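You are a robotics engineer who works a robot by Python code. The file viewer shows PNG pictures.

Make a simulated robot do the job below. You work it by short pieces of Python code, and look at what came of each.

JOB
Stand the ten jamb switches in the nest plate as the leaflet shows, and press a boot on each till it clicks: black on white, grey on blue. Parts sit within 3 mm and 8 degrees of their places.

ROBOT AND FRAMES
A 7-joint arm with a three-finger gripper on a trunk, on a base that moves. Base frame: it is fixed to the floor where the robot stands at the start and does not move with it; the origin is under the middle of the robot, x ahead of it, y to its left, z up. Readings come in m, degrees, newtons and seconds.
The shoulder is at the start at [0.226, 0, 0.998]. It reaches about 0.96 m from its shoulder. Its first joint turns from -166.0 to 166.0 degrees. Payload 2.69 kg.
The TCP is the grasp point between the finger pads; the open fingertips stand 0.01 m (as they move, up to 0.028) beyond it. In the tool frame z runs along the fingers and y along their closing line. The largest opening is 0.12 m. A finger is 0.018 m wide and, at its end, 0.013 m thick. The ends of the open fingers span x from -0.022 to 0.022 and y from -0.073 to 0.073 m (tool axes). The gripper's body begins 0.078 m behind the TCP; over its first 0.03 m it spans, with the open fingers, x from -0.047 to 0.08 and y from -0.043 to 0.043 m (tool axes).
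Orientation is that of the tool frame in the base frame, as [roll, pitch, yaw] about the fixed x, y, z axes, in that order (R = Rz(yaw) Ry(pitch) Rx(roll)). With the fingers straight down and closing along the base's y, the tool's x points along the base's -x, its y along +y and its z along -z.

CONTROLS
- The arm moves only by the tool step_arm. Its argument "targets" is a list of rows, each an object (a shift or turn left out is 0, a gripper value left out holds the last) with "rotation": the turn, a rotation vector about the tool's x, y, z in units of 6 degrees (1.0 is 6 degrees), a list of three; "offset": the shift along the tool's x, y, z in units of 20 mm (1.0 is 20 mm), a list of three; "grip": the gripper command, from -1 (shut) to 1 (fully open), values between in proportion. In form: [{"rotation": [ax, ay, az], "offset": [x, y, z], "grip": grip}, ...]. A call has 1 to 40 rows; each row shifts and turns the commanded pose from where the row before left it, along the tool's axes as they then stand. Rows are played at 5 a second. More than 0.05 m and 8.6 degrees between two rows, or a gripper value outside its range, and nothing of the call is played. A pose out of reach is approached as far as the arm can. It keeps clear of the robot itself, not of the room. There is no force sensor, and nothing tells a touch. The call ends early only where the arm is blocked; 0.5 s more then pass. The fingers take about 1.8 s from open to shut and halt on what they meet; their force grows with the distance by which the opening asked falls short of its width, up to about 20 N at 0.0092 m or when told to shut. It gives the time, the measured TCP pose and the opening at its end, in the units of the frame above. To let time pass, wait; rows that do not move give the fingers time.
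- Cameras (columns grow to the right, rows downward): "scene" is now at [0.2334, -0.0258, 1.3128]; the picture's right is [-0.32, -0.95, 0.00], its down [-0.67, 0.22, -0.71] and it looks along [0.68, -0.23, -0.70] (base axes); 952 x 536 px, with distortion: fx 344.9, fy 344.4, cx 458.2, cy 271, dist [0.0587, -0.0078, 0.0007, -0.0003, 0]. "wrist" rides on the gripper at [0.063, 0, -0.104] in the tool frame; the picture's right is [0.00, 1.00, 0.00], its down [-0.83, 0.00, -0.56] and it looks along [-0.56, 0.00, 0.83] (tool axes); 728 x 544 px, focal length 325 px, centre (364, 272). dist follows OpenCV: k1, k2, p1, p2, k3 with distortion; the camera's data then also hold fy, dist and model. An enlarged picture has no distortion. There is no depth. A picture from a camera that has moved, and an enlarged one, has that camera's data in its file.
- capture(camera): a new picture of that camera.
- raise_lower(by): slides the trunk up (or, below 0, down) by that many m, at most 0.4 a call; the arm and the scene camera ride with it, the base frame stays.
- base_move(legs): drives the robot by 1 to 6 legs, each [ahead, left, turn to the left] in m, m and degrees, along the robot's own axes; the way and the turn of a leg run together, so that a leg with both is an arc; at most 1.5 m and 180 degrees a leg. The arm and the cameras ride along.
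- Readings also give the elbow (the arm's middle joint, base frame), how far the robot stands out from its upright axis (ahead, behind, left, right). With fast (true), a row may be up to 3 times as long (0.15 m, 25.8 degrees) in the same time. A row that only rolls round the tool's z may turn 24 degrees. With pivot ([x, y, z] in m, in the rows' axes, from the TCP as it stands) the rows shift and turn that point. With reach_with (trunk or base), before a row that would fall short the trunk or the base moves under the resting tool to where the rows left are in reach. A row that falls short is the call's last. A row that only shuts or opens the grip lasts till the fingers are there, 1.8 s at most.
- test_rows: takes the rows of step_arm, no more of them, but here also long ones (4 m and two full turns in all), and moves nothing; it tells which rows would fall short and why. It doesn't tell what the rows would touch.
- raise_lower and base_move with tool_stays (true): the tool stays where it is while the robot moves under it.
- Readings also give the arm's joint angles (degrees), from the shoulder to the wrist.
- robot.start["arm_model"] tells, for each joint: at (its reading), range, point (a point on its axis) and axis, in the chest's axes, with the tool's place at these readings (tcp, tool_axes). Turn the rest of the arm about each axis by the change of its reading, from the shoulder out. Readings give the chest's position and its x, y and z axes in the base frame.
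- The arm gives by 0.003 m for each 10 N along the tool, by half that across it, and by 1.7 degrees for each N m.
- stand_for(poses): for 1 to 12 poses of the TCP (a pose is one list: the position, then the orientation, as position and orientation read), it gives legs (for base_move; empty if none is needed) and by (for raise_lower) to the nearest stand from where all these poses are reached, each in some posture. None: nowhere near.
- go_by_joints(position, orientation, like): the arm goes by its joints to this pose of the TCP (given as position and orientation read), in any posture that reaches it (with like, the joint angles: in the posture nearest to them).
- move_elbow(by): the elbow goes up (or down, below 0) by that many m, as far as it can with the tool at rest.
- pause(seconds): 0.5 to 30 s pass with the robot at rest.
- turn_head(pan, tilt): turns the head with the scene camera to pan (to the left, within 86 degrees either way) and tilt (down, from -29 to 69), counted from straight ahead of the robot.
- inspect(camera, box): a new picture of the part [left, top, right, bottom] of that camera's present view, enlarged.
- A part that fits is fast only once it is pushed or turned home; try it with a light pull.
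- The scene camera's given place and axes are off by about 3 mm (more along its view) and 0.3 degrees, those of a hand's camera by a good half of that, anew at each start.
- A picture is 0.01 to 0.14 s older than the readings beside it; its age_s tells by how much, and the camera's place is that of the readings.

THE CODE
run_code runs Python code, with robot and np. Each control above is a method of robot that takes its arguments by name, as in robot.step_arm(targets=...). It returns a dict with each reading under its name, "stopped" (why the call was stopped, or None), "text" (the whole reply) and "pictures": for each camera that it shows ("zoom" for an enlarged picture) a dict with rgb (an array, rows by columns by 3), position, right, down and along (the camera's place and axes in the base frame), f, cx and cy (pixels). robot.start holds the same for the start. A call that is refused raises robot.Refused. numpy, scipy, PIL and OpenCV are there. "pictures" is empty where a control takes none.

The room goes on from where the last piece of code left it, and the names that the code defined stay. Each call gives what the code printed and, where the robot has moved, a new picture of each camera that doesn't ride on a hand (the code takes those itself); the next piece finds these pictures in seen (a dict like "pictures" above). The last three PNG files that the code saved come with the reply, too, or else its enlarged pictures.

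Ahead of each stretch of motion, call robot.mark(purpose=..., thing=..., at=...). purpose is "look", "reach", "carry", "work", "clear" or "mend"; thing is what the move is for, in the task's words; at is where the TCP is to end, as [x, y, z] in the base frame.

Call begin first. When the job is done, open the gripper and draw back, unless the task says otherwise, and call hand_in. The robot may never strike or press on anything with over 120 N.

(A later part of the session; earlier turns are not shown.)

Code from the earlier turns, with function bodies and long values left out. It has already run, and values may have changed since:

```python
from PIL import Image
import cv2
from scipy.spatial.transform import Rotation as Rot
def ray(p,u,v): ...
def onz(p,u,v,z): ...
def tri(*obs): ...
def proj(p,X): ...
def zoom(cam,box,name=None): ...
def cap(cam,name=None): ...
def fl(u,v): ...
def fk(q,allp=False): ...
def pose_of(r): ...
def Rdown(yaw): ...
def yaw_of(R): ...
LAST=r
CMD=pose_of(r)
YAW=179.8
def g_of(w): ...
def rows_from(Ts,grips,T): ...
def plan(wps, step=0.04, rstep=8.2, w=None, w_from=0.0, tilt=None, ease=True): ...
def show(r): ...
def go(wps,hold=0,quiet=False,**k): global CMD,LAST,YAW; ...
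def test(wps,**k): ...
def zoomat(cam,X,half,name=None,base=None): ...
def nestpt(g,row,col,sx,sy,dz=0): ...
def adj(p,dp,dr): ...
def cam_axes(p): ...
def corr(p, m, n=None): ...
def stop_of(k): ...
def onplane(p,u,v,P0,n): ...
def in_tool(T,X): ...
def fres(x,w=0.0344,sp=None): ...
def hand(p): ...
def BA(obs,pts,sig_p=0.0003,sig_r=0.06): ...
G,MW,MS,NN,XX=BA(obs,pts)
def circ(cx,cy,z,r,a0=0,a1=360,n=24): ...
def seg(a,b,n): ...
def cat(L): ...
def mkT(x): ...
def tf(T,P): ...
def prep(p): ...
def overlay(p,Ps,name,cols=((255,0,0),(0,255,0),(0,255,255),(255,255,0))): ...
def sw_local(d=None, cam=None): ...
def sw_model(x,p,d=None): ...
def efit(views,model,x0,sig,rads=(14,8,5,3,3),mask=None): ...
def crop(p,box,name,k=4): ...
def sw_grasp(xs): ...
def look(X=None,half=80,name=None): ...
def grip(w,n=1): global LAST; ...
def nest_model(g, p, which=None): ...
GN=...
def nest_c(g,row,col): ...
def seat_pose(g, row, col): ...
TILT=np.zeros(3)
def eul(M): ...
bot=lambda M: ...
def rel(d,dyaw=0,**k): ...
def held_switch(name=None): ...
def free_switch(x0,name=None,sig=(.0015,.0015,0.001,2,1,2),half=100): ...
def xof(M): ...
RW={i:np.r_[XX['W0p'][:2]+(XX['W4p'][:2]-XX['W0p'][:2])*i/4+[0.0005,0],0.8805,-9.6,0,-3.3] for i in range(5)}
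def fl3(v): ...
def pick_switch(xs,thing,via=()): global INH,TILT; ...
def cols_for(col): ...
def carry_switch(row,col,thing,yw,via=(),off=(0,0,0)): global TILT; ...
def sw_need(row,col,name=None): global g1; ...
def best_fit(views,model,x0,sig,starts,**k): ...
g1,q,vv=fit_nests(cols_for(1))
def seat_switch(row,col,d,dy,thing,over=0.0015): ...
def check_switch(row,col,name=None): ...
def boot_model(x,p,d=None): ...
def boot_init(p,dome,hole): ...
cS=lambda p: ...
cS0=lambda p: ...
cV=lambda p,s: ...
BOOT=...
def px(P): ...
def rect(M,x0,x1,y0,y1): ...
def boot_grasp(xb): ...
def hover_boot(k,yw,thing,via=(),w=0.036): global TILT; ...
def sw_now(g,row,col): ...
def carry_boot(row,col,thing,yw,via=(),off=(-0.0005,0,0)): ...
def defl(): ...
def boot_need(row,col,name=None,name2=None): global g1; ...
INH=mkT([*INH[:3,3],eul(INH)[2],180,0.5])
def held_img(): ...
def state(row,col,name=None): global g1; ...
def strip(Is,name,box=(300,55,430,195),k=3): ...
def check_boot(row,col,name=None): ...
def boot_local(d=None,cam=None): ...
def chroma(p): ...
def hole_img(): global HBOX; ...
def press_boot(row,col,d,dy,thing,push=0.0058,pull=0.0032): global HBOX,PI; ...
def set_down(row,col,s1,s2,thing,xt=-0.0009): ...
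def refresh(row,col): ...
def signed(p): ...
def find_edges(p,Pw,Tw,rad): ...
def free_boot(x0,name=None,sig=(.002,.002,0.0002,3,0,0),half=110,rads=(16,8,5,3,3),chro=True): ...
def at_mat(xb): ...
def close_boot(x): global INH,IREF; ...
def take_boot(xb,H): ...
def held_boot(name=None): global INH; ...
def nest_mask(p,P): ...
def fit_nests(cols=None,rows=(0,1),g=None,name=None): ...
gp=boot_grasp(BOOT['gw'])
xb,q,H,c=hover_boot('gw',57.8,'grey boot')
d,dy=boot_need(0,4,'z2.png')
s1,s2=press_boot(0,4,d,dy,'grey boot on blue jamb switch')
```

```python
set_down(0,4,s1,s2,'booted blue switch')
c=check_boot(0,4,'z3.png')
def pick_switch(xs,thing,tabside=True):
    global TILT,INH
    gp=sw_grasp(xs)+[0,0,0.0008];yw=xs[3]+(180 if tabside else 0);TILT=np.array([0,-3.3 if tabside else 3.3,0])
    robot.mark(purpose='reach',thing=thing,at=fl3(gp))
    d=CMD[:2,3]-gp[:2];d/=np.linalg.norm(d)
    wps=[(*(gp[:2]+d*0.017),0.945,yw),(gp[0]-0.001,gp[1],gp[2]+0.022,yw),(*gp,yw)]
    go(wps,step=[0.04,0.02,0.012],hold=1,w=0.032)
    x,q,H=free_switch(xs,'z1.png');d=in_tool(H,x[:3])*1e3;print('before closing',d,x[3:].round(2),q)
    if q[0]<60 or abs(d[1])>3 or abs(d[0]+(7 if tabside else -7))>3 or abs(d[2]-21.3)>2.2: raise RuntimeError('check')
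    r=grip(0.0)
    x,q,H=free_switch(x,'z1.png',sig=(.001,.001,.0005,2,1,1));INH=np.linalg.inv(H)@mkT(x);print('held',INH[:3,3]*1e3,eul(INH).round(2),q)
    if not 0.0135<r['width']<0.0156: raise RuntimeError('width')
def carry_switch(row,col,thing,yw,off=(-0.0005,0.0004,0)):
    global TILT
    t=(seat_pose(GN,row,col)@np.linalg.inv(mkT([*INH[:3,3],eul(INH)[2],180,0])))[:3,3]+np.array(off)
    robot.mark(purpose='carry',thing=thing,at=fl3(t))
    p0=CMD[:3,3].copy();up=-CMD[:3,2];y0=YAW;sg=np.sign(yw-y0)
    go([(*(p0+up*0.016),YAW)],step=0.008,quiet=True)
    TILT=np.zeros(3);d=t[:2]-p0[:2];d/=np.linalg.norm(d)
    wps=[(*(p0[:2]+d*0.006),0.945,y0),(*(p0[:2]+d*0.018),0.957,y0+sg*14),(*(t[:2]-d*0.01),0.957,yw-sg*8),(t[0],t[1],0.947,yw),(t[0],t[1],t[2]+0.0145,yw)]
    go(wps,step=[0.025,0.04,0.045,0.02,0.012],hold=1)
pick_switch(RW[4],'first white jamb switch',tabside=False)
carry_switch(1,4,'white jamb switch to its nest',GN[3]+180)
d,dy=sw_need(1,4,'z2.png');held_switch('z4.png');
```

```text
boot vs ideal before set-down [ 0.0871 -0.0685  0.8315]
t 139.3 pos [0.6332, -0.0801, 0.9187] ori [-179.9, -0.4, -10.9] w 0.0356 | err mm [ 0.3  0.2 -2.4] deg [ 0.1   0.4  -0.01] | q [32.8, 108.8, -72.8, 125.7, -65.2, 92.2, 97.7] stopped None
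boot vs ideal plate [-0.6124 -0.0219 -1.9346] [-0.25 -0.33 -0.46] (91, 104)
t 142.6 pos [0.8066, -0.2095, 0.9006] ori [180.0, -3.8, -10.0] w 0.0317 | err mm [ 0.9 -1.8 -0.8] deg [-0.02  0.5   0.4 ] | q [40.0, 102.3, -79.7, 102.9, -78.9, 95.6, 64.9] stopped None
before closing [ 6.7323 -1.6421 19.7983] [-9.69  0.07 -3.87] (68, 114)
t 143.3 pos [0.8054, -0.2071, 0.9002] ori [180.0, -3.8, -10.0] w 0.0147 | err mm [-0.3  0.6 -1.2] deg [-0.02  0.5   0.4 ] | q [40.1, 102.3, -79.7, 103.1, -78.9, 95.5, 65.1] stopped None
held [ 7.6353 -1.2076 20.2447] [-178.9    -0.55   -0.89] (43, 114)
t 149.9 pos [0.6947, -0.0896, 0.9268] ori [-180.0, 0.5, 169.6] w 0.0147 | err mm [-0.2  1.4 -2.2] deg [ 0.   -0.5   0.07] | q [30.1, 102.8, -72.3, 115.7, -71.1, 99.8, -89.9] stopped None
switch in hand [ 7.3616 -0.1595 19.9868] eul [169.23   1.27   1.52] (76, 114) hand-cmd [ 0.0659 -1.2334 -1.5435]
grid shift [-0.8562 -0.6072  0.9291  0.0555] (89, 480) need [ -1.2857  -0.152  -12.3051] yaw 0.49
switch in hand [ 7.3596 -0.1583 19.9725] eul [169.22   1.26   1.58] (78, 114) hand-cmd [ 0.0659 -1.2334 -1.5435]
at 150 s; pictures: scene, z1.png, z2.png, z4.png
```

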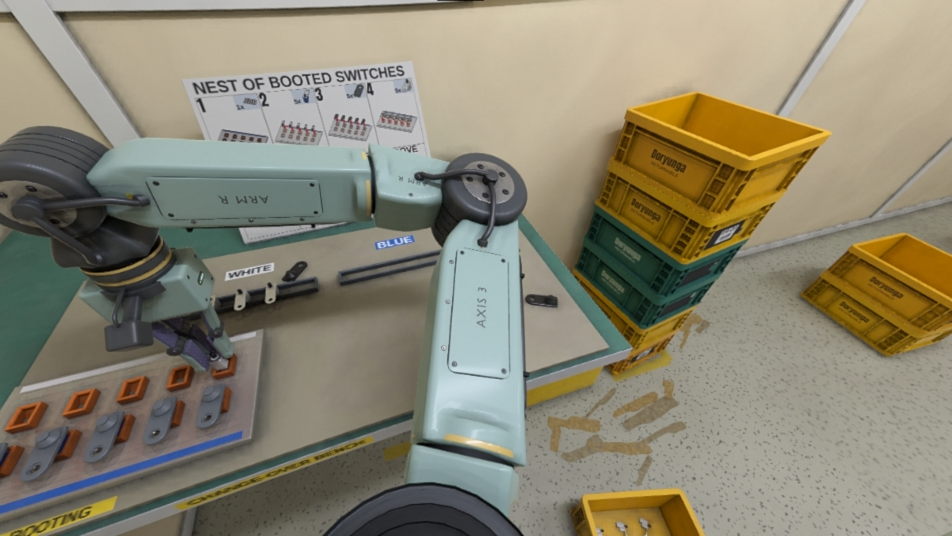

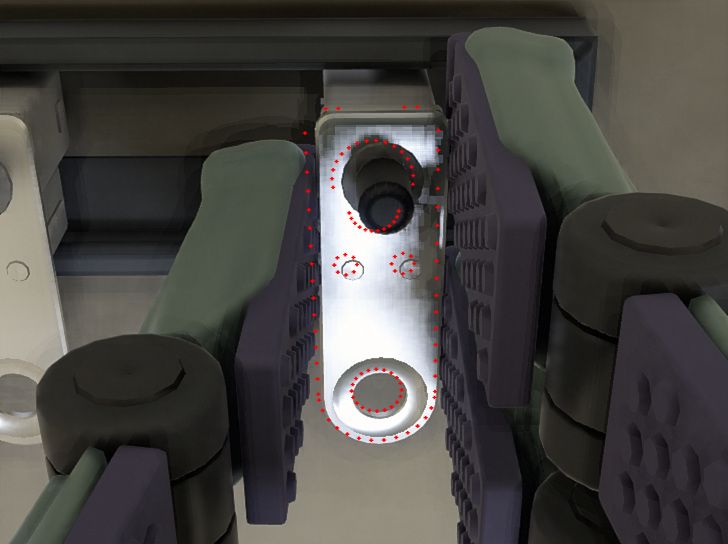

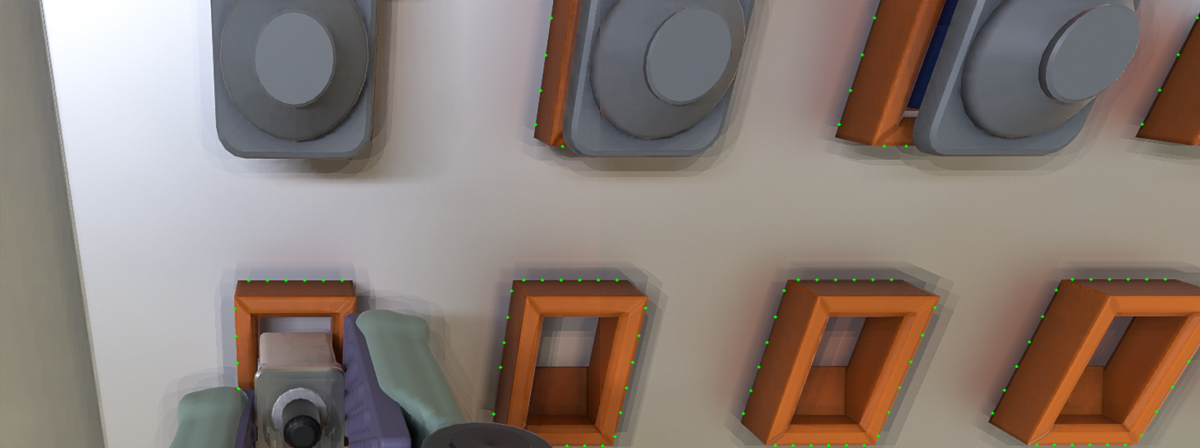

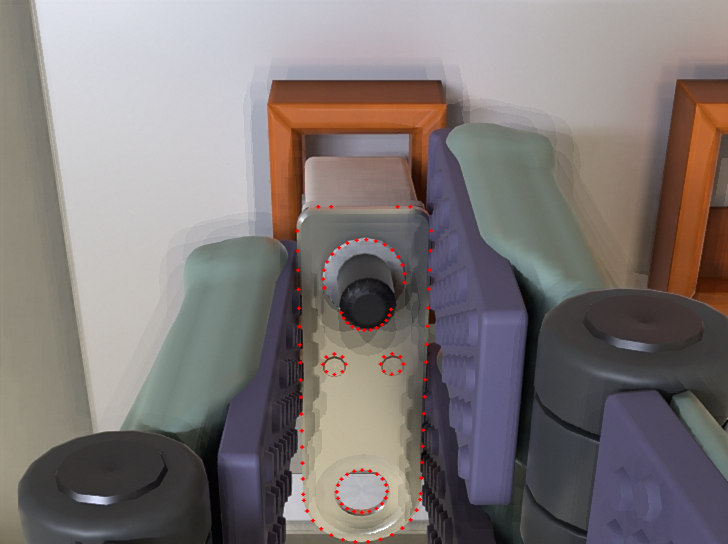

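```python
def swb_model(x,p,b=(7.3,20.3,6.3)):
    M=mkT(x[:6]);cam=in_tool(M,np.array(p['position']));P,T=sw_local(None,cam)
    if cam[0]>0.02:
        e,h,w=np.array(b)*1e-3
        P2,T2=cat([seg((e,-w+0.0015,-h),(e,w-0.0015,-h),10),seg((e-0.0005,-w,-h+0.003),(e-0.0005,-w,-0.006),10),seg((e-0.0005,w,-h+0.003),(e-0.0005,w,-0.006),10)]);P=np.vstack([P,P2]);T=np.vstack([T,T2])
    return tf(M,P),T@M[:3,:3].T
c,H=look(X=tf(hand(cap('wrist')),np.array([[0,0,0.022]]))[0],half=100)
x0=xof(H@mkT([0.00736,-0.00016,0.020,0,180,0]))
for r0 in (0,2,4):
    x,q=efit([c],lambda y,p:swb_model(y,p,y[6:]),np.r_[x0+[0,0,0,0,r0,0],7.3,20.3,6.3],[.0007,.0007,.001,1,3,2,0.1,0.3,0.3],rads=(10,6,4,3));print(x,q,in_tool(H,x[:3])*1e3)
overlay(c,[swb_model(x,c,x[6:])[0]],'z1.png');print(eul(H))
sc_=cap('scene');zoomat('scene',x[:3],45,'z2.png',cS(sc_));
```

```text
[  0.6876  -0.0911   0.9078 169.4127   2.7486   1.414    7.3078  20.333    6.3769] (108, 144) [ 7.5503 -0.1888 19.6271]
[  0.6876  -0.0911   0.9078 169.3911   2.7639   1.4238   7.3103  20.3384   6.3758] (108, 144) [ 7.5488 -0.1876 19.6218]
[  0.6876  -0.0911   0.9078 169.3879   2.7843   1.4206   7.3098  20.3345   6.3738] (107, 144) [ 7.5528 -0.1859 19.6138]
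[179.9616   0.4843 169.5538]
at 150 s; pictures: z1.png, z2.png
```

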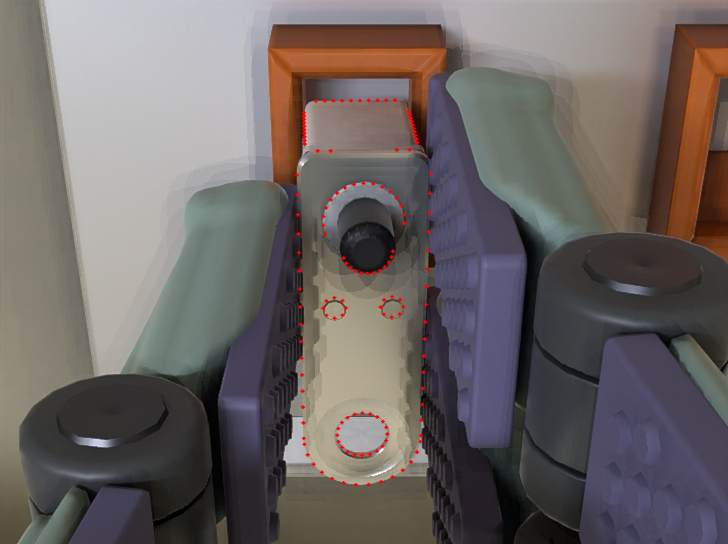

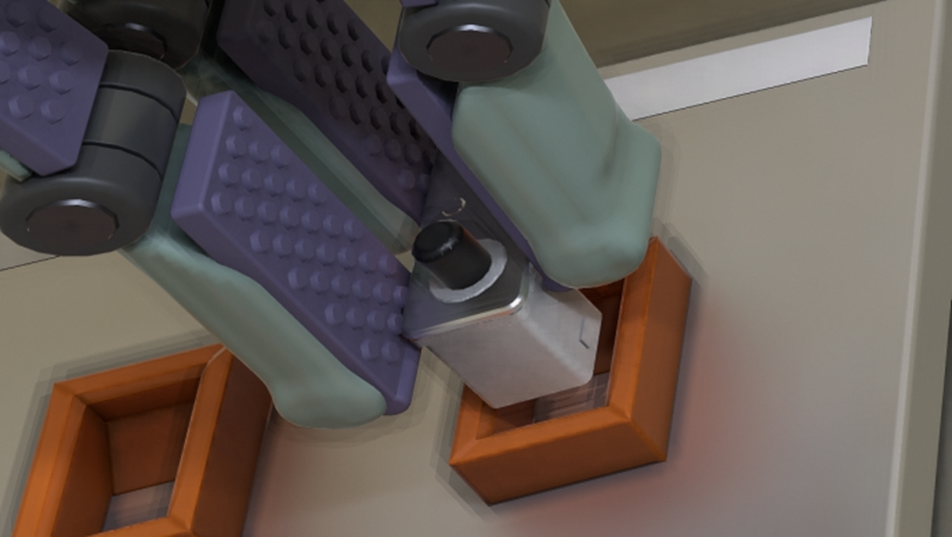

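```python
def held_switch(name=None):
    global INH
    c,H=look(X=tf(hand(cap('wrist'))@INH,np.array([[-0.010,0,0]]))[0],half=100);x0=xof(H@INH)
    x,q=efit([c],lambda y,p:swb_model(y,p,(7.3,20.33,6.37)),x0,[.0008,.0008,0.0005,1,2,1],rads=(12,7,4,3))
    if name: overlay(c,[swb_model(x,c,(7.3,20.33,6.37))[0]],name)
    print('switch in hand',in_tool(H,x[:3])*1e3,'yaw roll pitch',x[3:].round(2),q)
    if q[0]<70: raise RuntimeError('poor switch fit')
    INH=np.linalg.inv(H)@mkT(x);return mkT(x),H
def split(T):
    y=yaw_of(T[:3,:3]);y=YAW+(y-YAW+180)%360-180
    return T[:3,3].copy(),y,Rot.from_matrix(Rdown(y).T@T[:3,:3]).as_rotvec(degrees=True)
def seat_white(col,thing,over=0.0015,bias=-0.0004):
    global TILT,g1
    Ms,H=held_switch('z2.png');g1,q,vv=fit_nests();Mt=seat_pose(g1,1,col);Mt[:3,3]+=Mt[:3,0]*bias
    dz=Ms[2,3]-Mt[2,3];Mh=Mt.copy();Mh[2,3]+=dz-0.0005
    p,y,E=split(Mh@np.linalg.inv(Ms)@CMD);print('correction',(p-CMD[:3,3])*1e3,round(y-YAW,2),E.round(2),'dz',round(dz*1e3,1),q)
    if np.linalg.norm(p-CMD[:3,3])>0.005 or abs(E).max()>5 or q[0]<45: raise RuntimeError('large correction')
    if np.linalg.norm(E-TILT)<0.8: E=TILT
    if E is TILT: p=CMD[:3,3]+bot(Mh)-bot(Ms)
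    TILT=E
    Ts,gs,_=plan([(*p,y)],step=0.003);T1=Ts[-1];n=int(np.ceil((dz+over)/0.004))
    for i in range(1,n+1):
        T=T1.copy();T[2,3]-=(dz-0.0005+over)*i/n;Ts.append(T)
    run(Ts,y,hold=1)
    d,dy=sw_need(1,col)
    if abs(d[2])>0.0015 or np.hypot(*d[:2])>0.0015: raise RuntimeError('not seated')
    robot.mark(purpose='clear',thing=thing,at=fl3(CMD[:3,3]+[0,0,0.03]))
    grip(0.032)
    TILT=np.zeros(3);rel([0,0,0.03],step=0.015,quiet=True)
def run(Ts,y,hold=0):
    global CMD,YAW,LAST
    r=robot.step_arm(targets=rows_from(Ts,[None]*len(Ts),CMD)+[{'offset':[0,0,0]}]*hold);CMD=Ts[-1];YAW=y;LAST=r;show(r)
    if r['stopped']: print(r['text']);raise RuntimeError('stopped')
INH=np.linalg.inv(H)@mkT(x[:6])
seat_white(4,'white jamb switch in its nest');check_switch(1,4,'z1.png')
```

```text
switch in hand [ 7.5629 -0.1763 19.589 ] yaw roll pitch [169.28   2.84   1.41] (108, 144)
correction [-0.0172 -1.7594 -0.6383] 0.51 [-2.85  1.39  0.03] dz 12.6 (88, 480)
t 151.3 pos [0.6947, -0.0929, 0.9126] ori [176.9, -1.0, 170.0] w 0.0147 | err mm [-0.1 -0.1 -2.1] deg [-0.25 -0.4   0.16] | q [32.0, 99.8, -72.5, 116.9, -71.9, 97.7, -91.4] stopped None
switch in hand [ 7.0502 -0.1499 20.5022] yaw roll pitch [169.68  -0.19   0.69] (100, 144)
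grid shift [ 0.816   0.0065  1.5833 -0.0364] (70, 480) need [-1.0206  0.0422  0.9498] yaw -0.05
t 152.1 pos [0.6953, -0.092, 0.9125] ori [176.9, -1.0, 170.0] w 0.032 | err mm [ 0.5  0.8 -2.2] deg [-0.25 -0.4   0.16] | q [32.0, 99.8, -72.6, 117.0, -72.0, 97.6, -91.3] stopped None
seated vs ideal [-0.3505 -0.0937  0.8382] [-0.14 -1.3   0.09] (103, 114)
at 153 s; pictures: scene, z2.png, z1.png
```

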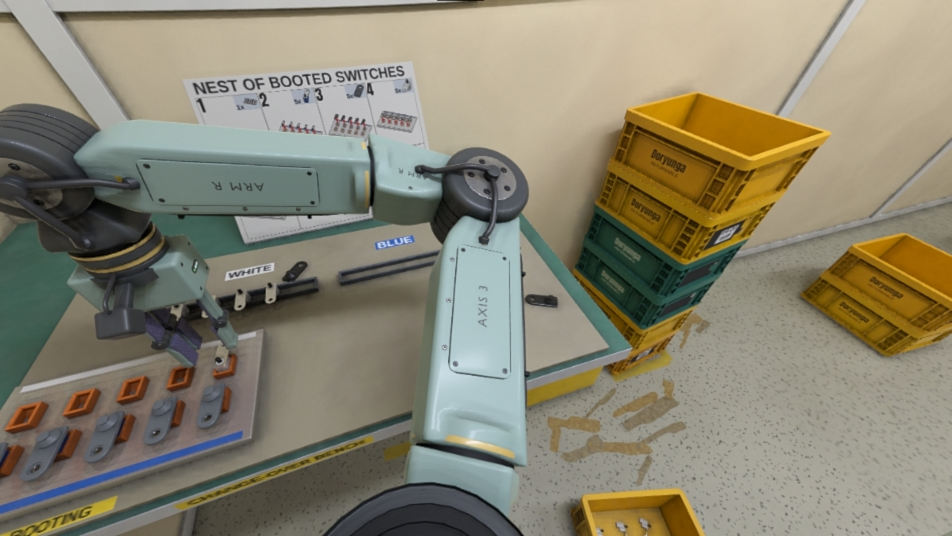

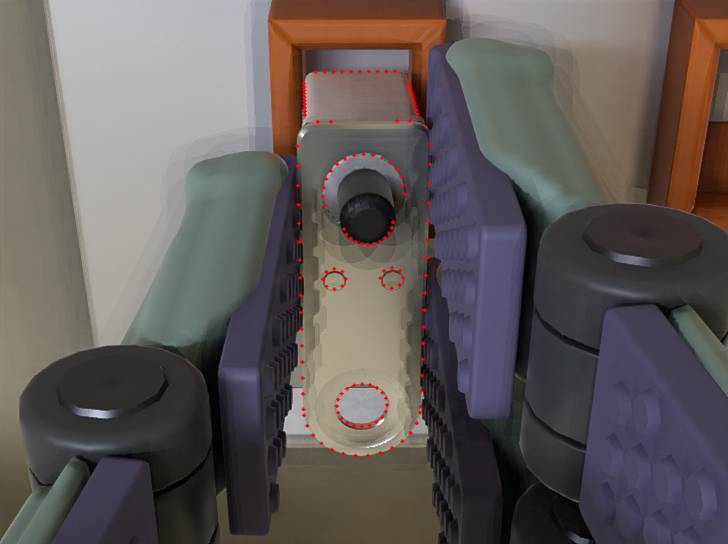

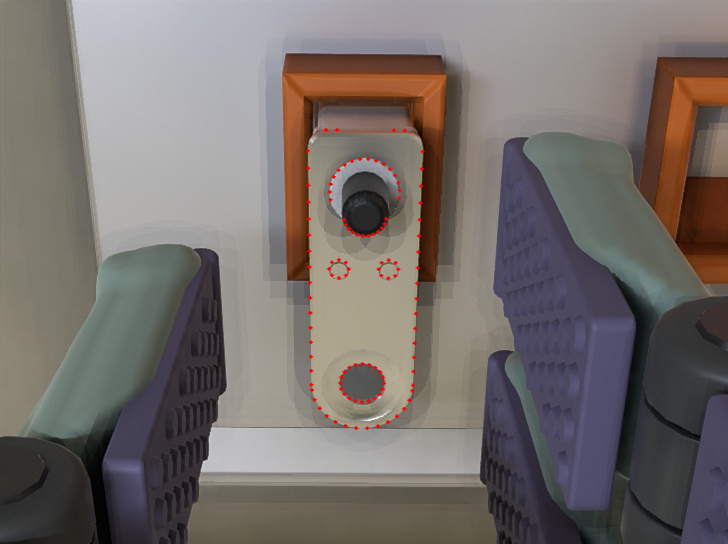

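```python
def pick_switch(xs,thing,tabside=True):
    global TILT,INH
    gp=sw_grasp(xs)+[0,0,0.001];yw=xs[3]+(180 if tabside else 0);TILT=np.array([0,-3.3 if tabside else 3.3,0])
    robot.mark(purpose='reach',thing=thing,at=fl3(gp))
    d=CMD[:2,3]-gp[:2];d/=np.linalg.norm(d)
    go([(*(gp[:2]+d*0.017),0.945,yw),(gp[0]-0.001,gp[1],gp[2]+0.02,yw)],step=[0.04,0.015],hold=1,w=0.032)
    c,H=look(X=tf(mkT(xs),np.array([[-0.012,0,0]]))[0],half=100)
    x,q=best_fit([c],lambda y,p:sw_model(y,p),xs,(.0015,.0015,0.0007,1,0.5,0.5),[np.array([0,s,0,0,0,0]) for s in(0,0.0012,-0.0012)])
    d=sw_grasp(x)+[0,0,0.0008]-H[:3,3];dy=(x[3]-yaw_of(H)+90)%180-90;print('hover fit',(x-xs)*[1e3,1e3,1e3,1,1,1],q,'move',d*1e3,round(dy,2))
    if q[0]<60 or np.hypot(*d[:2])>0.004 or abs(d[2]+0.02)>0.004: overlay(c,[sw_model(x,c)[0]],'z1.png');raise RuntimeError('check')
    p=CMD[:3,3].copy();go([(p[0]+d[0],p[1]+d[1],p[2]-0.008,YAW+dy),(*(p+d),YAW+dy)],step=0.008,hold=1)
    x,q,H=free_switch(x,'z1.png');d=in_tool(H,x[:3])*1e3;print('before closing',d,x[3:].round(2),q)
    if abs(d[1])>2.5 or abs(d[0]+(7 if tabside else -7))>3 or abs(d[2]-21.3)>2.2: raise RuntimeError('check')
    r=grip(0.0)
    I=np.linalg.inv(H)@mkT(x);INH=mkT([I[0,3],-0.00018,I[2,3],180 if tabside else 0,180,0]);held_switch('z1.png')
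    if not 0.0135<r['width']<0.0156: raise RuntimeError('width')
pick_switch(RW[3],'second white jamb switch',tabside=True)
carry_switch(1,3,'white jamb switch to its nest',GN[3])
d,dy=sw_need(1,3,'z2.png');held_switch('z4.png');
```

```text
t 154.8 pos [0.8112, -0.1647, 0.9188] ori [-179.9, 3.5, 170.1] w 0.032 | err mm [-1.1 -1.3 -2.8] deg [ 0.12 -0.2   0.3 ] | q [33.3, 103.5, -78.5, 99.2, -78.0, 97.7, -111.7] stopped None
hover fit [0.9391 0.0335 1.1546 0.0228 0.0435 0.0981] (105, 114) move [  0.2446   1.7416 -17.9849] 0.38
t 155.8 pos [0.8134, -0.1621, 0.9009] ori [179.7, 3.6, 170.4] w 0.032 | err mm [ 0.8 -0.5 -2.7] deg [-0.28 -0.3   0.38] | q [33.6, 102.1, -79.7, 100.5, -79.5, 96.1, -111.5] stopped None
before closing [-6.6213 -0.4567 21.538 ] [-9.63  0.1  -2.62] (104, 114)
t 156.8 pos [0.8133, -0.1621, 0.9009] ori [179.7, 3.6, 170.4] w 0.0148 | err mm [ 0.7 -0.5 -2.7] deg [-0.28 -0.3   0.38] | q [33.6, 102.1, -79.7, 100.5, -79.4, 96.0, -111.5] stopped None
switch in hand [-6.9874 -0.1871 21.6576] yaw roll pitch [-9.64  0.35 -3.22] (99, 114)
t 163.5 pos [0.7027, -0.0403, 0.9297] ori [-179.7, -0.6, -10.4] w 0.0148 | err mm [-0.6  0.7 -0.7] deg [0.3  0.6  0.07] | q [23.4, 110.1, -78.3, 110.5, -67.8, 93.2, 90.6] stopped None
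switch in hand [-6.9222 -0.1989 21.5317] yaw roll pitch [169.46  -0.68   1.25] (93, 114)
grid shift [-0.793   1.8016  0.4733 -0.0778] (93, 480) need [ -0.3057   0.1484 -12.9629] yaw 0.13
switch in hand [-6.8897 -0.2001 21.4835] yaw roll pitch [169.46  -0.81   1.36] (90, 114)
at 163 s; pictures: scene, z1.png, z2.png, z4.png
```

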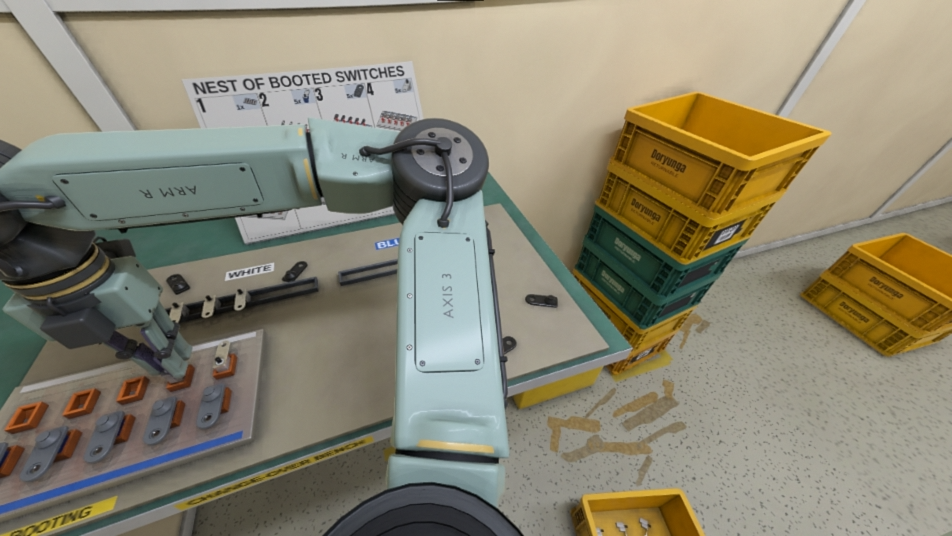

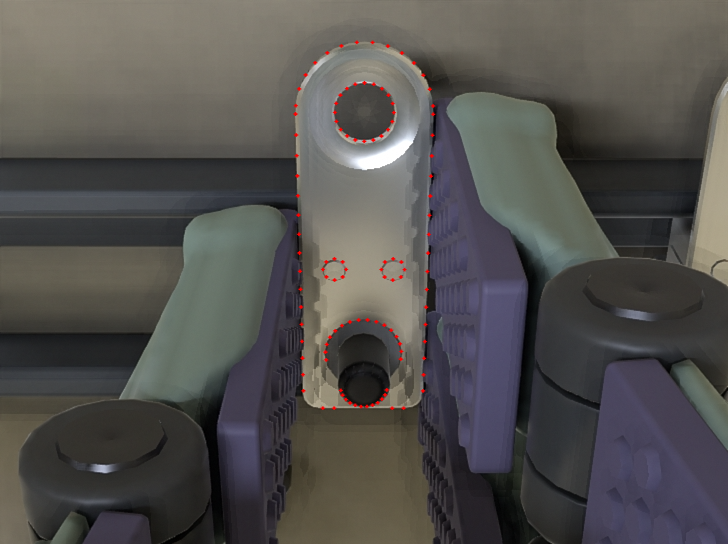

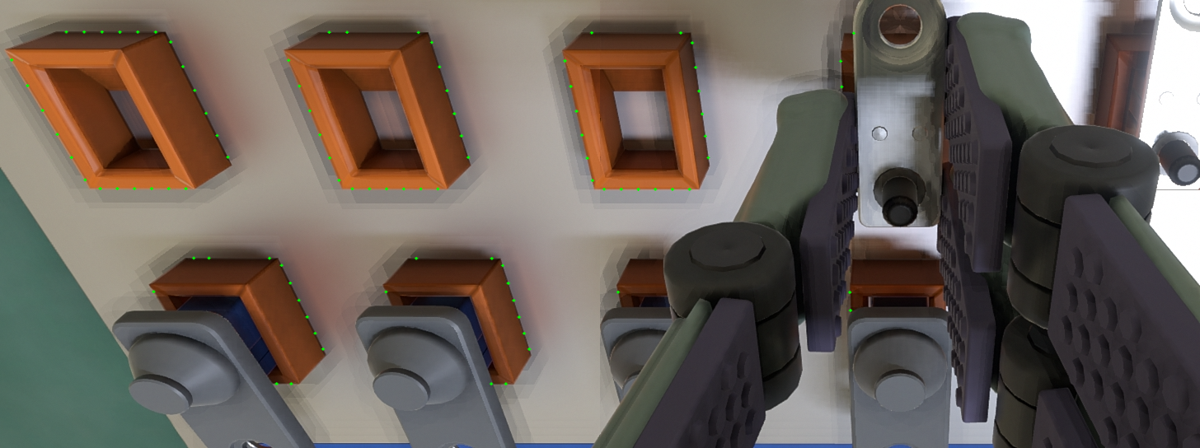

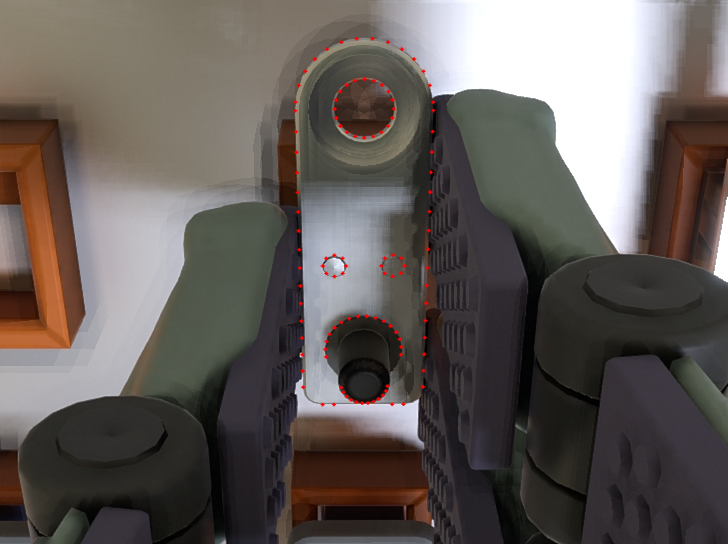

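```python
seat_white(3,'white jamb switch in its nest');check_switch(1,3,'z3.png')
pick_switch(RW[2],'third white jamb switch',tabside=False)
carry_switch(1,2,'white jamb switch to its nest',GN[3]+180)
seat_white(2,'white jamb switch in its nest');check_switch(1,2,'z4.png')
```

```text
switch in hand [-6.8743 -0.2012 21.4715] yaw roll pitch [169.46  -0.93   1.42] (93, 114)
correction [ 1.0404  0.4661 -0.6797] 0.11 [-0.92 -1.43 -0.01] dz 12.9 (96, 480)
t 164.7 pos [0.7035, -0.0407, 0.9157] ori [179.2, 1.0, -10.4] w 0.0148 | err mm [-0.8 -0.1 -0.1] deg [0.13 0.42 0.18] | q [22.5, 109.1, -80.1, 109.6, -67.7, 93.3, 90.1] stopped None
switch in hand [-6.8775 -0.1855 21.491 ] yaw roll pitch [169.47   0.32  -0.18] (98, 114)
grid shift [ 0.1346  0.3344 -0.4084 -0.0672] (78, 480) need [-0.3482  0.6256 -0.5888] yaw 0.13
t 165.5 pos [0.7038, -0.0392, 0.9147] ori [179.2, 1.0, -10.4] w 0.0317 | err mm [-0.5  1.4 -1.1] deg [0.13 0.42 0.18] | q [22.6, 109.0, -80.2, 109.8, -67.8, 93.1, 90.2] stopped None
seated vs ideal [-1.9211  0.4066  0.7171] [-0.17 -2.29 -0.22] (102, 114)
t 167.9 pos [0.82, -0.1185, 0.9219] ori [179.8, -3.5, -9.9] w 0.0317 | err mm [0.1 0.6 0.3] deg [-0.22  0.2   0.3 ] | q [27.3, 107.5, -82.6, 95.5, -75.1, 94.2, 70.2] stopped None
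hover fit [-0.0664  2.6298  0.1099 -0.1546  0.0017 -0.3134] (82, 114) move [  0.8709   1.7801 -19.8787] -0.0
t 169.1 pos [0.8199, -0.1177, 0.9004] ori [179.9, -3.6, -9.8] w 0.0317 | err mm [-0.9 -0.4 -1.3] deg [-0.11  0.3   0.2 ] | q [27.2, 105.3, -83.7, 96.9, -77.4, 93.1, 71.2] stopped None
before closing [ 7.7267  0.3566 19.7213] [-9.7   0.1  -3.92] (67, 114)
t 170.1 pos [0.8198, -0.1176, 0.9004] ori [179.9, -3.6, -9.8] w 0.0146 | err mm [-1.  -0.3 -1.3] deg [-0.11  0.3   0.2 ] | q [27.2, 105.3, -83.8, 96.9, -77.4, 93.1, 71.2] stopped None
switch in hand [ 7.1017 -0.1307 20.4499] yaw roll pitch [-9.75 -1.44 -3.31] (99, 144)
t 176.5 pos [0.7125, 0.0116, 0.928] ori [179.7, 0.1, 169.5] w 0.0146 | err mm [-0.3  1.2 -1.2] deg [-0.3  -0.1   0.17] | q [13.1, 102.9, -75.7, 103.7, -74.0, 100.2, -85.3] stopped None
switch in hand [ 7.4173 -0.1398 20.2055] yaw roll pitch [169.26  -1.64   0.48] (111, 144)
correction [ 0.9524  0.8017 -0.5704] 0.35 [ 1.64  0.5  -0.01] dz 13.3 (75, 720)
t 177.8 pos [0.7133, 0.0117, 0.9147] ori [-178.4, -0.1, 170.0] w 0.0146 | err mm [-0.4  0.5  0.4] deg [-0.04 -0.39  0.03] | q [11.9, 102.4, -77.6, 103.1, -74.6, 100.5, -85.8] stopped None
switch in hand [ 7.0144 -0.1904 20.7434] yaw roll pitch [169.86  -0.07   0.69] (96, 144)
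grid shift [ 0.6509  1.9872  0.8955 -0.0238] (65, 720) need [-0.9857  0.1733  1.1064] yaw -0.22
t 178.6 pos [0.7128, 0.0118, 0.9117] ori [-178.4, -0.1, 170.0] w 0.0319 | err mm [-0.9  0.6 -2.6] deg [-0.04 -0.39  0.03] | q [12.0, 102.3, -77.7, 103.2, -74.7, 100.4, -85.8] stopped None
seated vs ideal [-0.4059 -0.0002  0.6742] [-0.16 -1.34  0.17] (101, 114)
at 179 s; pictures: scene, z1.png, z2.png, z4.png
```

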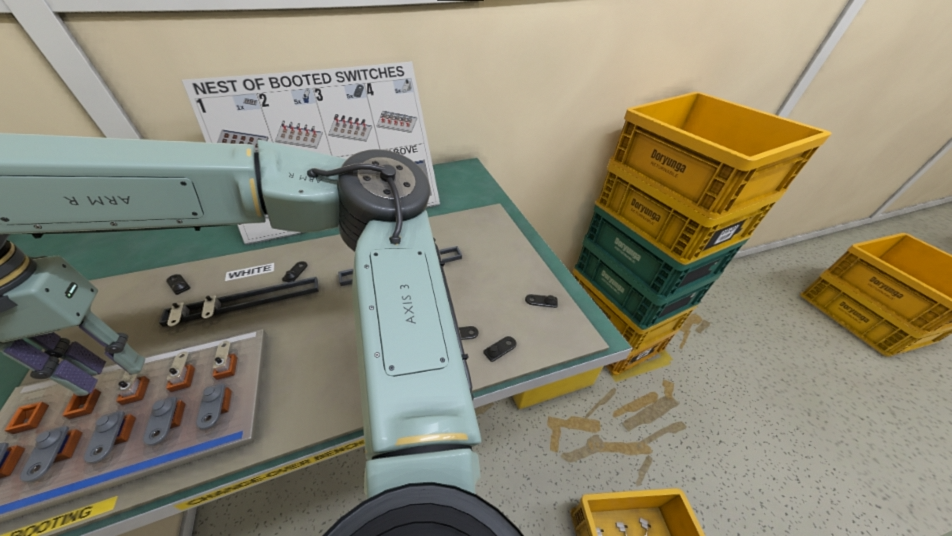

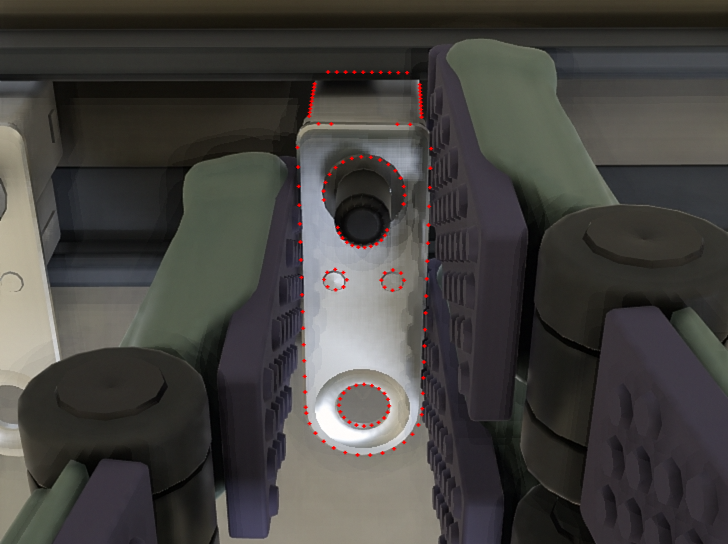

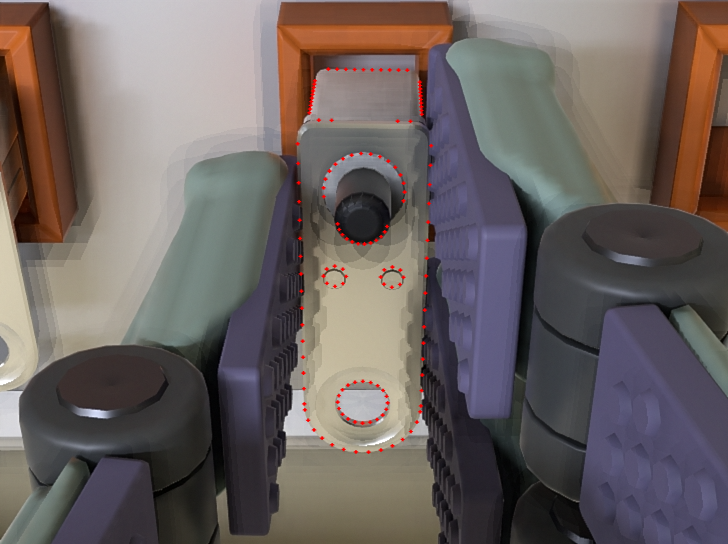

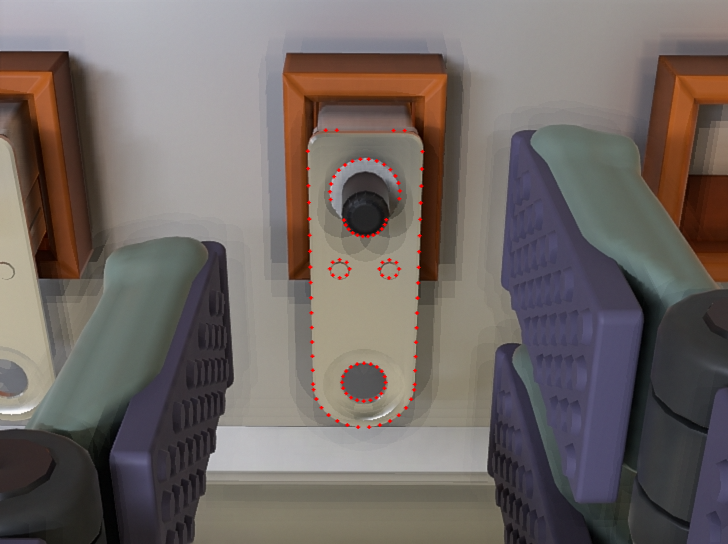

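```python
refresh(1,3);refresh(1,4)
pick_switch(RW[1],'fourth white jamb switch',tabside=True)
carry_switch(1,1,'white jamb switch to its nest',GN[3])
seat_white(1,'white jamb switch in its nest');check_switch(1,1,'z3.png')
pick_switch(RW[0],'fifth white jamb switch',tabside=False)
carry_switch(1,0,'white jamb switch to its nest',GN[3]+180)
seat_white(0,'white jamb switch in its nest');check_switch(1,0,'z4.png')
cap('wrist','w.png');
```

```text
switch 1 3 now [-1.0523  0.2675  0.3504] [-0.15 -4.48  0.03] (94, 114) before [-1.9211  0.4066  0.7171] [-0.17 -2.29 -0.22]
switch 1 4 now [-0.4974 -0.8215  0.2653] [-0.28 -1.05 -0.43] (84, 114) before [-0.3505 -0.0937  0.8382] [-0.14 -1.3   0.09]
t 181.2 pos [0.8278, -0.0748, 0.9191] ori [179.8, 3.5, 170.3] w 0.0319 | err mm [ 0.3 -0.1 -2.5] deg [-0.19 -0.2   0.1 ] | q [20.2, 103.8, -80.6, 91.5, -79.2, 97.6, -106.8] stopped None
hover fit [-0.2819  1.0083  0.3544 -0.0302 -0.0057  0.1409] (109, 114) move [ -0.0198   1.8005 -18.1213] 0.11
t 182.4 pos [0.8281, -0.0733, 0.9034] ori [179.8, 3.5, 170.3] w 0.0319 | err mm [ 0.6 -0.4 -0. ] deg [-0.19 -0.2   0.21] | q [20.1, 102.6, -81.8, 92.4, -80.3, 96.3, -106.2] stopped None
before closing [-6.7382 -0.528  22.2013] [-9.49 -0.02 -2.79] (108, 114)
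t 183.4 pos [0.8281, -0.0733, 0.9032] ori [179.8, 3.5, 170.3] w 0.0145 | err mm [ 0.6 -0.4 -0.2] deg [-0.19 -0.2   0.21] | q [20.1, 102.6, -81.8, 92.5, -80.3, 96.3, -106.2] stopped None
switch in hand [-6.9066 -0.1924 22.2869] yaw roll pitch [-9.6  -0.2  -3.36] (103, 114)
t 190.1 pos [0.7216, 0.0617, 0.929] ori [-179.9, -0.3, -10.3] w 0.0145 | err mm [-0.2  0.5 -2. ] deg [ 0.1   0.3  -0.03] | q [6.0, 112.1, -85.2, 96.1, -67.8, 91.9, 92.1] stopped None
switch in hand [-6.7831 -0.1661 22.1465] yaw roll pitch [169.65  -0.63   0.59] (97, 114)
correction [ 0.5401  0.8043 -0.5583] -0.01 [-0.63 -0.6  -0.  ] dz 12.8 (27, 480)
Traceback (most recent call last):
  File "code70", line 5, in <module>
    seat_white(1,'white jamb switch in its nest');check_switch(1,1,'z3.png')
    ~~~~~~~~~~^^^^^^^^^^^^^^^^^^^^^^^^^^^^^^^^^^^
  File "code67", line 18, in seat_white
    if np.linalg.norm(p-CMD[:3,3])>0.005 or abs(E).max()>5 or q[0]<45: raise RuntimeError('large correction')
                                                                       ^^^^^^^^^^^^^^^^^^^^^^^^^^^^^^^^^^^^^^
RuntimeError: large correction
at 190 s; pictures: scene, z1.png, z2.png
```

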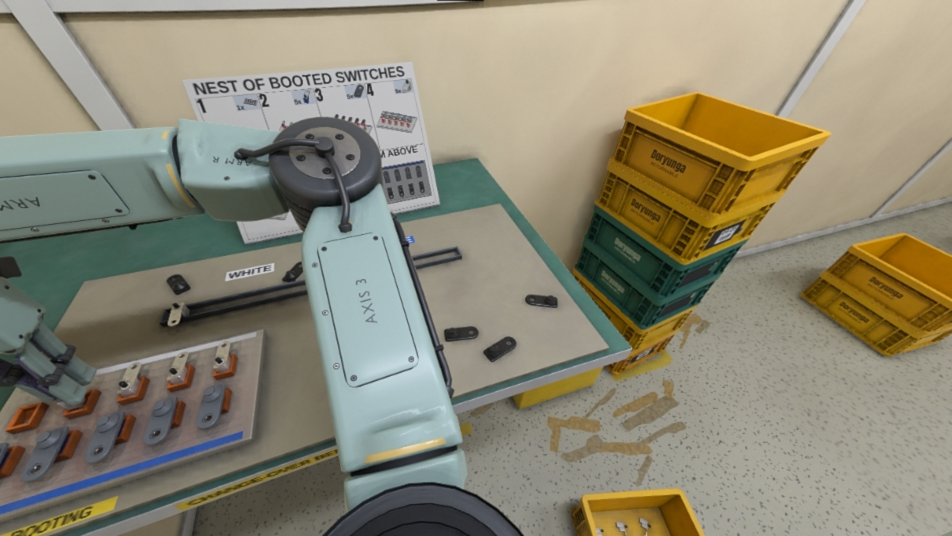

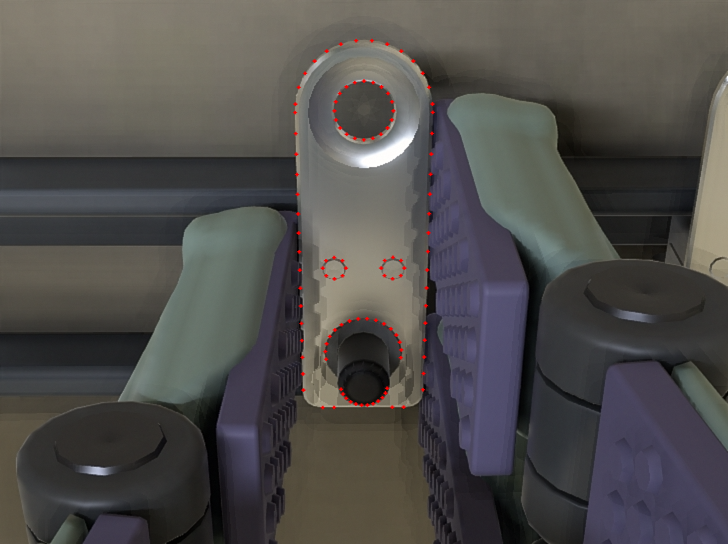

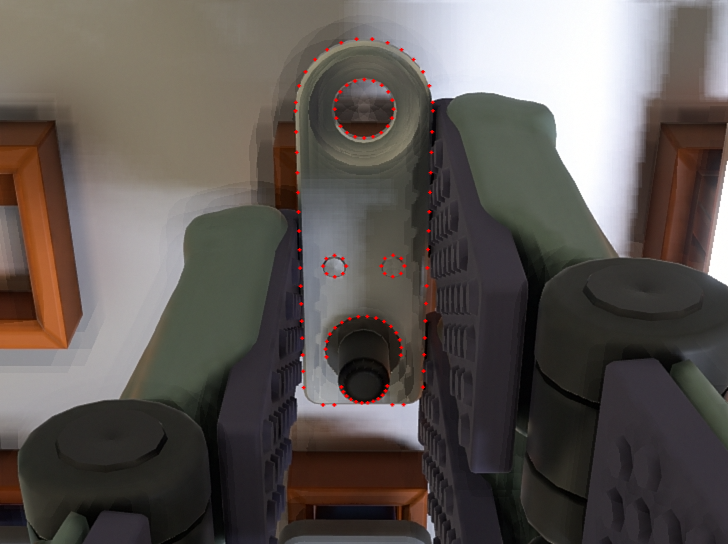

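```python
def nest_mask(p,P):
    if '_m' not in p:
        a=cv2.GaussianBlur(p['rgb'],(0,0),1.0).astype(float);R,Gc,B=a[...,0],a[...,1],a[...,2]
        org=(R>1.38*Gc)&(R>1.7*B)&(R>28);pale=(R<1.36*Gc)&(R>0.95*Gc)&(B<1.15*Gc)&(B>0.62*Gc)&(Gc>42)
        k=max(5,int(p['f']/110))|1
        fo=cv2.blur(org.astype(np.float32),(2*k+1,2*k+1));fp=cv2.blur(pale.astype(np.float32),(2*k+1,2*k+1))
        p['_m']=(fo>0.05)&(fp>0.05)&(fo+fp>0.7)
    uv=np.round(proj(p,P)).astype(int);H,W=p['_m'].shape;ok=(uv[:,0]>=0)&(uv[:,0]<W)&(uv[:,1]>=0)&(uv[:,1]<H)
    out=np.zeros(len(P),bool);out[ok]=p['_m'][uv[ok,1],uv[ok,0]];return out
def fit_nests(cols=None,rows=(0,1),g=None,name=None):
    g=GN if g is None else g
    b=corr(cap('wrist'),MW);views=[]
    vc=float(np.clip(proj(b,np.mean([nest_c(g,r_,2) for r_ in (0,1)],0)-[0,0,0.004])[0,1],95,330))
    uv=proj(b,np.array([nest_c(g,r_,c_) for r_ in (0,1) for c_ in range(5)]))
    for u in (122,364,606):
        if (abs(uv[:,0]-u)<150).any(): views.append(corr(zoom('wrist',[u-121,vc-90,u+121,vc+90]),MW))
    R=[]
    for s in ((0,0.8),(0,2.3),(0,-0.8),(1.5,0.8),(-1.5,0.8)):
        R.append(efit(views,nest_model,g+np.r_[s[0]*1e-3,s[1]*1e-3,0.0004,np.zeros(6)],[.002,.002,.002,.5,0,0,0,0,0],rads=(14,7,4,3),mask=nest_mask))
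        if R[-1][1][0]>=65: break
    gg,q=max(R,key=lambda r:r[1][0])
    if name:
        ims=[]
        for v in views:
            P=nest_model(gg,v)[0];ims.append(overlay(v,[P[nest_mask(v,P)]],None,cols=((0,255,0),)))
        Image.fromarray(np.hstack(ims)).resize((600*len(ims),448)).save(name)
    return gg,q,views
d,dy=sw_need(1,1,'z2.png')
```

```text
switch in hand [-6.7563 -0.1673 22.0994] yaw roll pitch [169.65  -0.66   0.66] (98, 114)
grid shift [ 0.1874  1.6956  1.1228 -0.0136] (60, 720) need [ -0.3326   0.6485 -12.7073] yaw 0.01
at 190 s; pictures: z2.png
```

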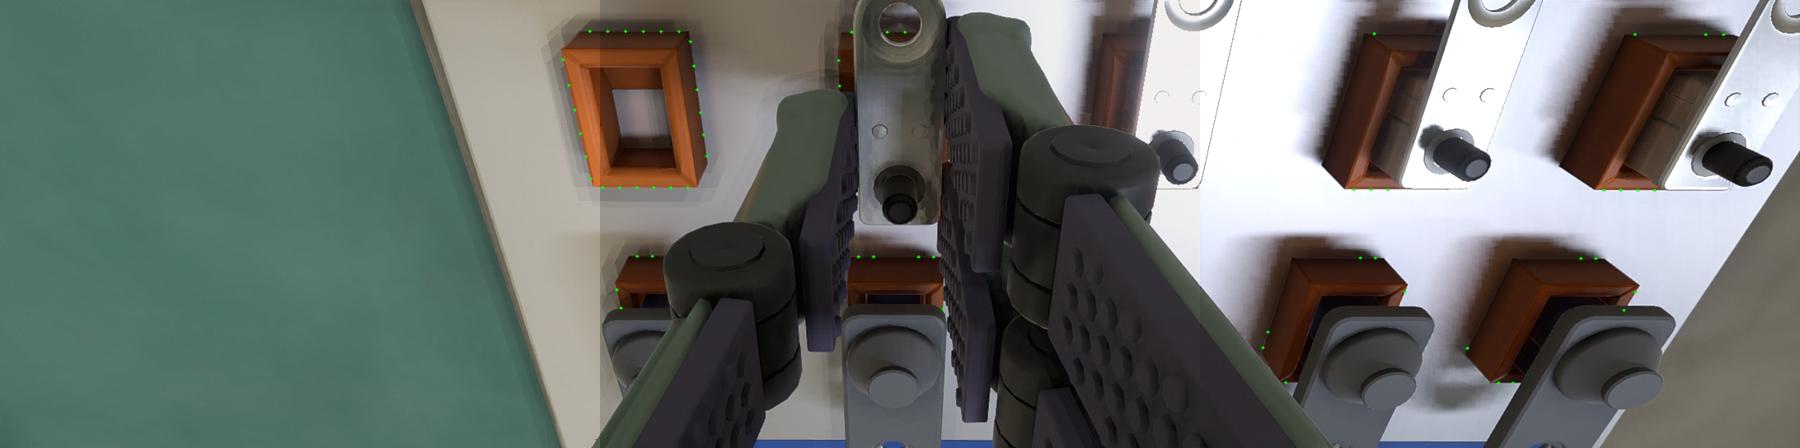

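```python
def sw_need(row,col,name=None):
    global g1
    Ms,H=held_switch()
    g1,q,vv=fit_nests(name=name);Mt=seat_pose(g1,row,col);d=bot(Mt)-bot(Ms);dy=(eul(Mt)[2]-eul(Ms)[2]+180)%360-180
    print('grid shift',(g1-GN)[:4]*[1e3,1e3,1e3,1],q,'need',d*1e3,'yaw',round(dy,2))
    if q[0]<35: raise RuntimeError('poor nest fit')
    return d,dy
seat_white(1,'white jamb switch in its nest');check_switch(1,1,'z3.png')
pick_switch(RW[0],'fifth white jamb switch',tabside=False)
carry_switch(1,0,'white jamb switch to its nest',GN[3]+180)
seat_white(0,'white jamb switch in its nest');check_switch(1,0,'z4.png')
cap('wrist','w.png');
```

```text
switch in hand [-6.7477 -0.168  22.0851] yaw roll pitch [169.65  -0.71   0.68] (97, 114)
correction [ 0.5899  0.9585 -0.567 ] 0.0 [-0.71 -0.68 -0.  ] dz 12.7 (58, 720)
t 191.4 pos [0.7238, 0.0626, 0.917] ori [179.5, -0.2, -10.3] w 0.0145 | err mm [1.4 0.4 0.2] deg [ 0.21  0.88 -0.02] | q [5.4, 111.3, -86.6, 96.1, -68.5, 91.5, 92.3] stopped None
switch in hand [-6.7762 -0.1804 22.1282] yaw roll pitch [169.73   0.18   0.63] (104, 114)
grid shift [-1.3138  1.1172 -0.5691  0.1093] (54, 720) need [-0.8409  0.1916 -0.3203] yaw 0.05
t 192.2 pos [0.7228, 0.0623, 0.9145] ori [179.0, 0.0, -10.3] w 0.032 | err mm [ 0.4  0.1 -2.3] deg [-0.29  0.68 -0.02] | q [5.1, 111.3, -86.9, 95.8, -68.4, 91.8, 92.2] stopped None
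seated vs ideal [-0.5719  0.4272  0.5635] [-0.09  0.62 -0.13] (101, 114)
t 194.8 pos [0.8358, -0.0302, 0.9196] ori [180.0, -3.3, -9.8] w 0.032 | err mm [ 0.7  0.2 -2. ] deg [-0.01 -0.    0.2 ] | q [13.5, 109.7, -88.1, 85.8, -73.7, 92.4, 73.2] stopped None
hover fit [ 1.3068  2.1325 -0.1675 -0.2849  0.0146 -0.3177] (84, 114) move [  0.6881   1.8928 -19.0193] -0.17
t 195.9 pos [0.8352, -0.0296, 0.9] ori [180.0, -3.3, -9.8] w 0.032 | err mm [-0.6 -1.1 -2.5] deg [-0.   -0.    0.03] | q [13.4, 108.5, -89.3, 86.9, -74.9, 90.8, 74.0] stopped None
before closing [ 8.6276 -0.2917 21.2938] [-9.8  -0.51 -5.96] (46, 114)
t 196.7 pos [0.8351, -0.0297, 0.9001] ori [179.7, -3.9, -9.9] w 0.0147 | err mm [-0.7 -1.2 -2.4] deg [-0.31  0.6   0.13] | q [13.5, 108.7, -89.4, 87.3, -75.2, 90.6, 74.3] stopped None
switch in hand [ 7.0854 -0.1189 21.4759] yaw roll pitch [-9.76  0.37 -2.88] (101, 144)
t 203.2 pos [0.7311, 0.113, 0.9285] ori [180.0, 0.2, 169.4] w 0.0147 | err mm [-0.3  0.4 -1.7] deg [ 0.   -0.2   0.27] | q [-4.3, 102.7, -78.9, 86.6, -78.0, 101.7, -85.5] stopped None
switch in hand [ 7.4407 -0.1575 21.0155] yaw roll pitch [169.03   0.89   1.16] (106, 144)
correction [ 0.8735 -0.0427 -0.5868] 0.59 [-0.9   1.15  0.01] dz 13.2 (49, 480)
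t 204.5 pos [0.7326, 0.1129, 0.9145] ori [179.0, -0.8, 170.0] w 0.0147 | err mm [ 0.3  0.4 -0.9] deg [-0.1  -0.36  0.25] | q [-3.4, 101.1, -79.1, 87.7, -78.5, 100.1, -86.3] stopped None
switch in hand [ 7.1431 -0.1837 21.4518] yaw roll pitch [169.8   -0.06   0.85] (112, 144)
grid shift [-0.0401  2.3922  0.1424 -0.0311] (43, 480) need [-1.002   0.4066  0.7584] yaw -0.16
t 205.3 pos [0.7317, 0.1132, 0.9132] ori [179.0, -0.8, 170.0] w 0.0321 | err mm [-0.6  0.7 -2.2] deg [-0.1  -0.36  0.25] | q [-3.3, 101.0, -79.2, 87.8, -78.6, 100.0, -86.3] stopped None
seated vs ideal [-0.0785  0.4555  0.7435] [-0.17 -0.16  0.2 ] (102, 114)
at 206 s; pictures: scene, z2.png, z4.png, w.png
```

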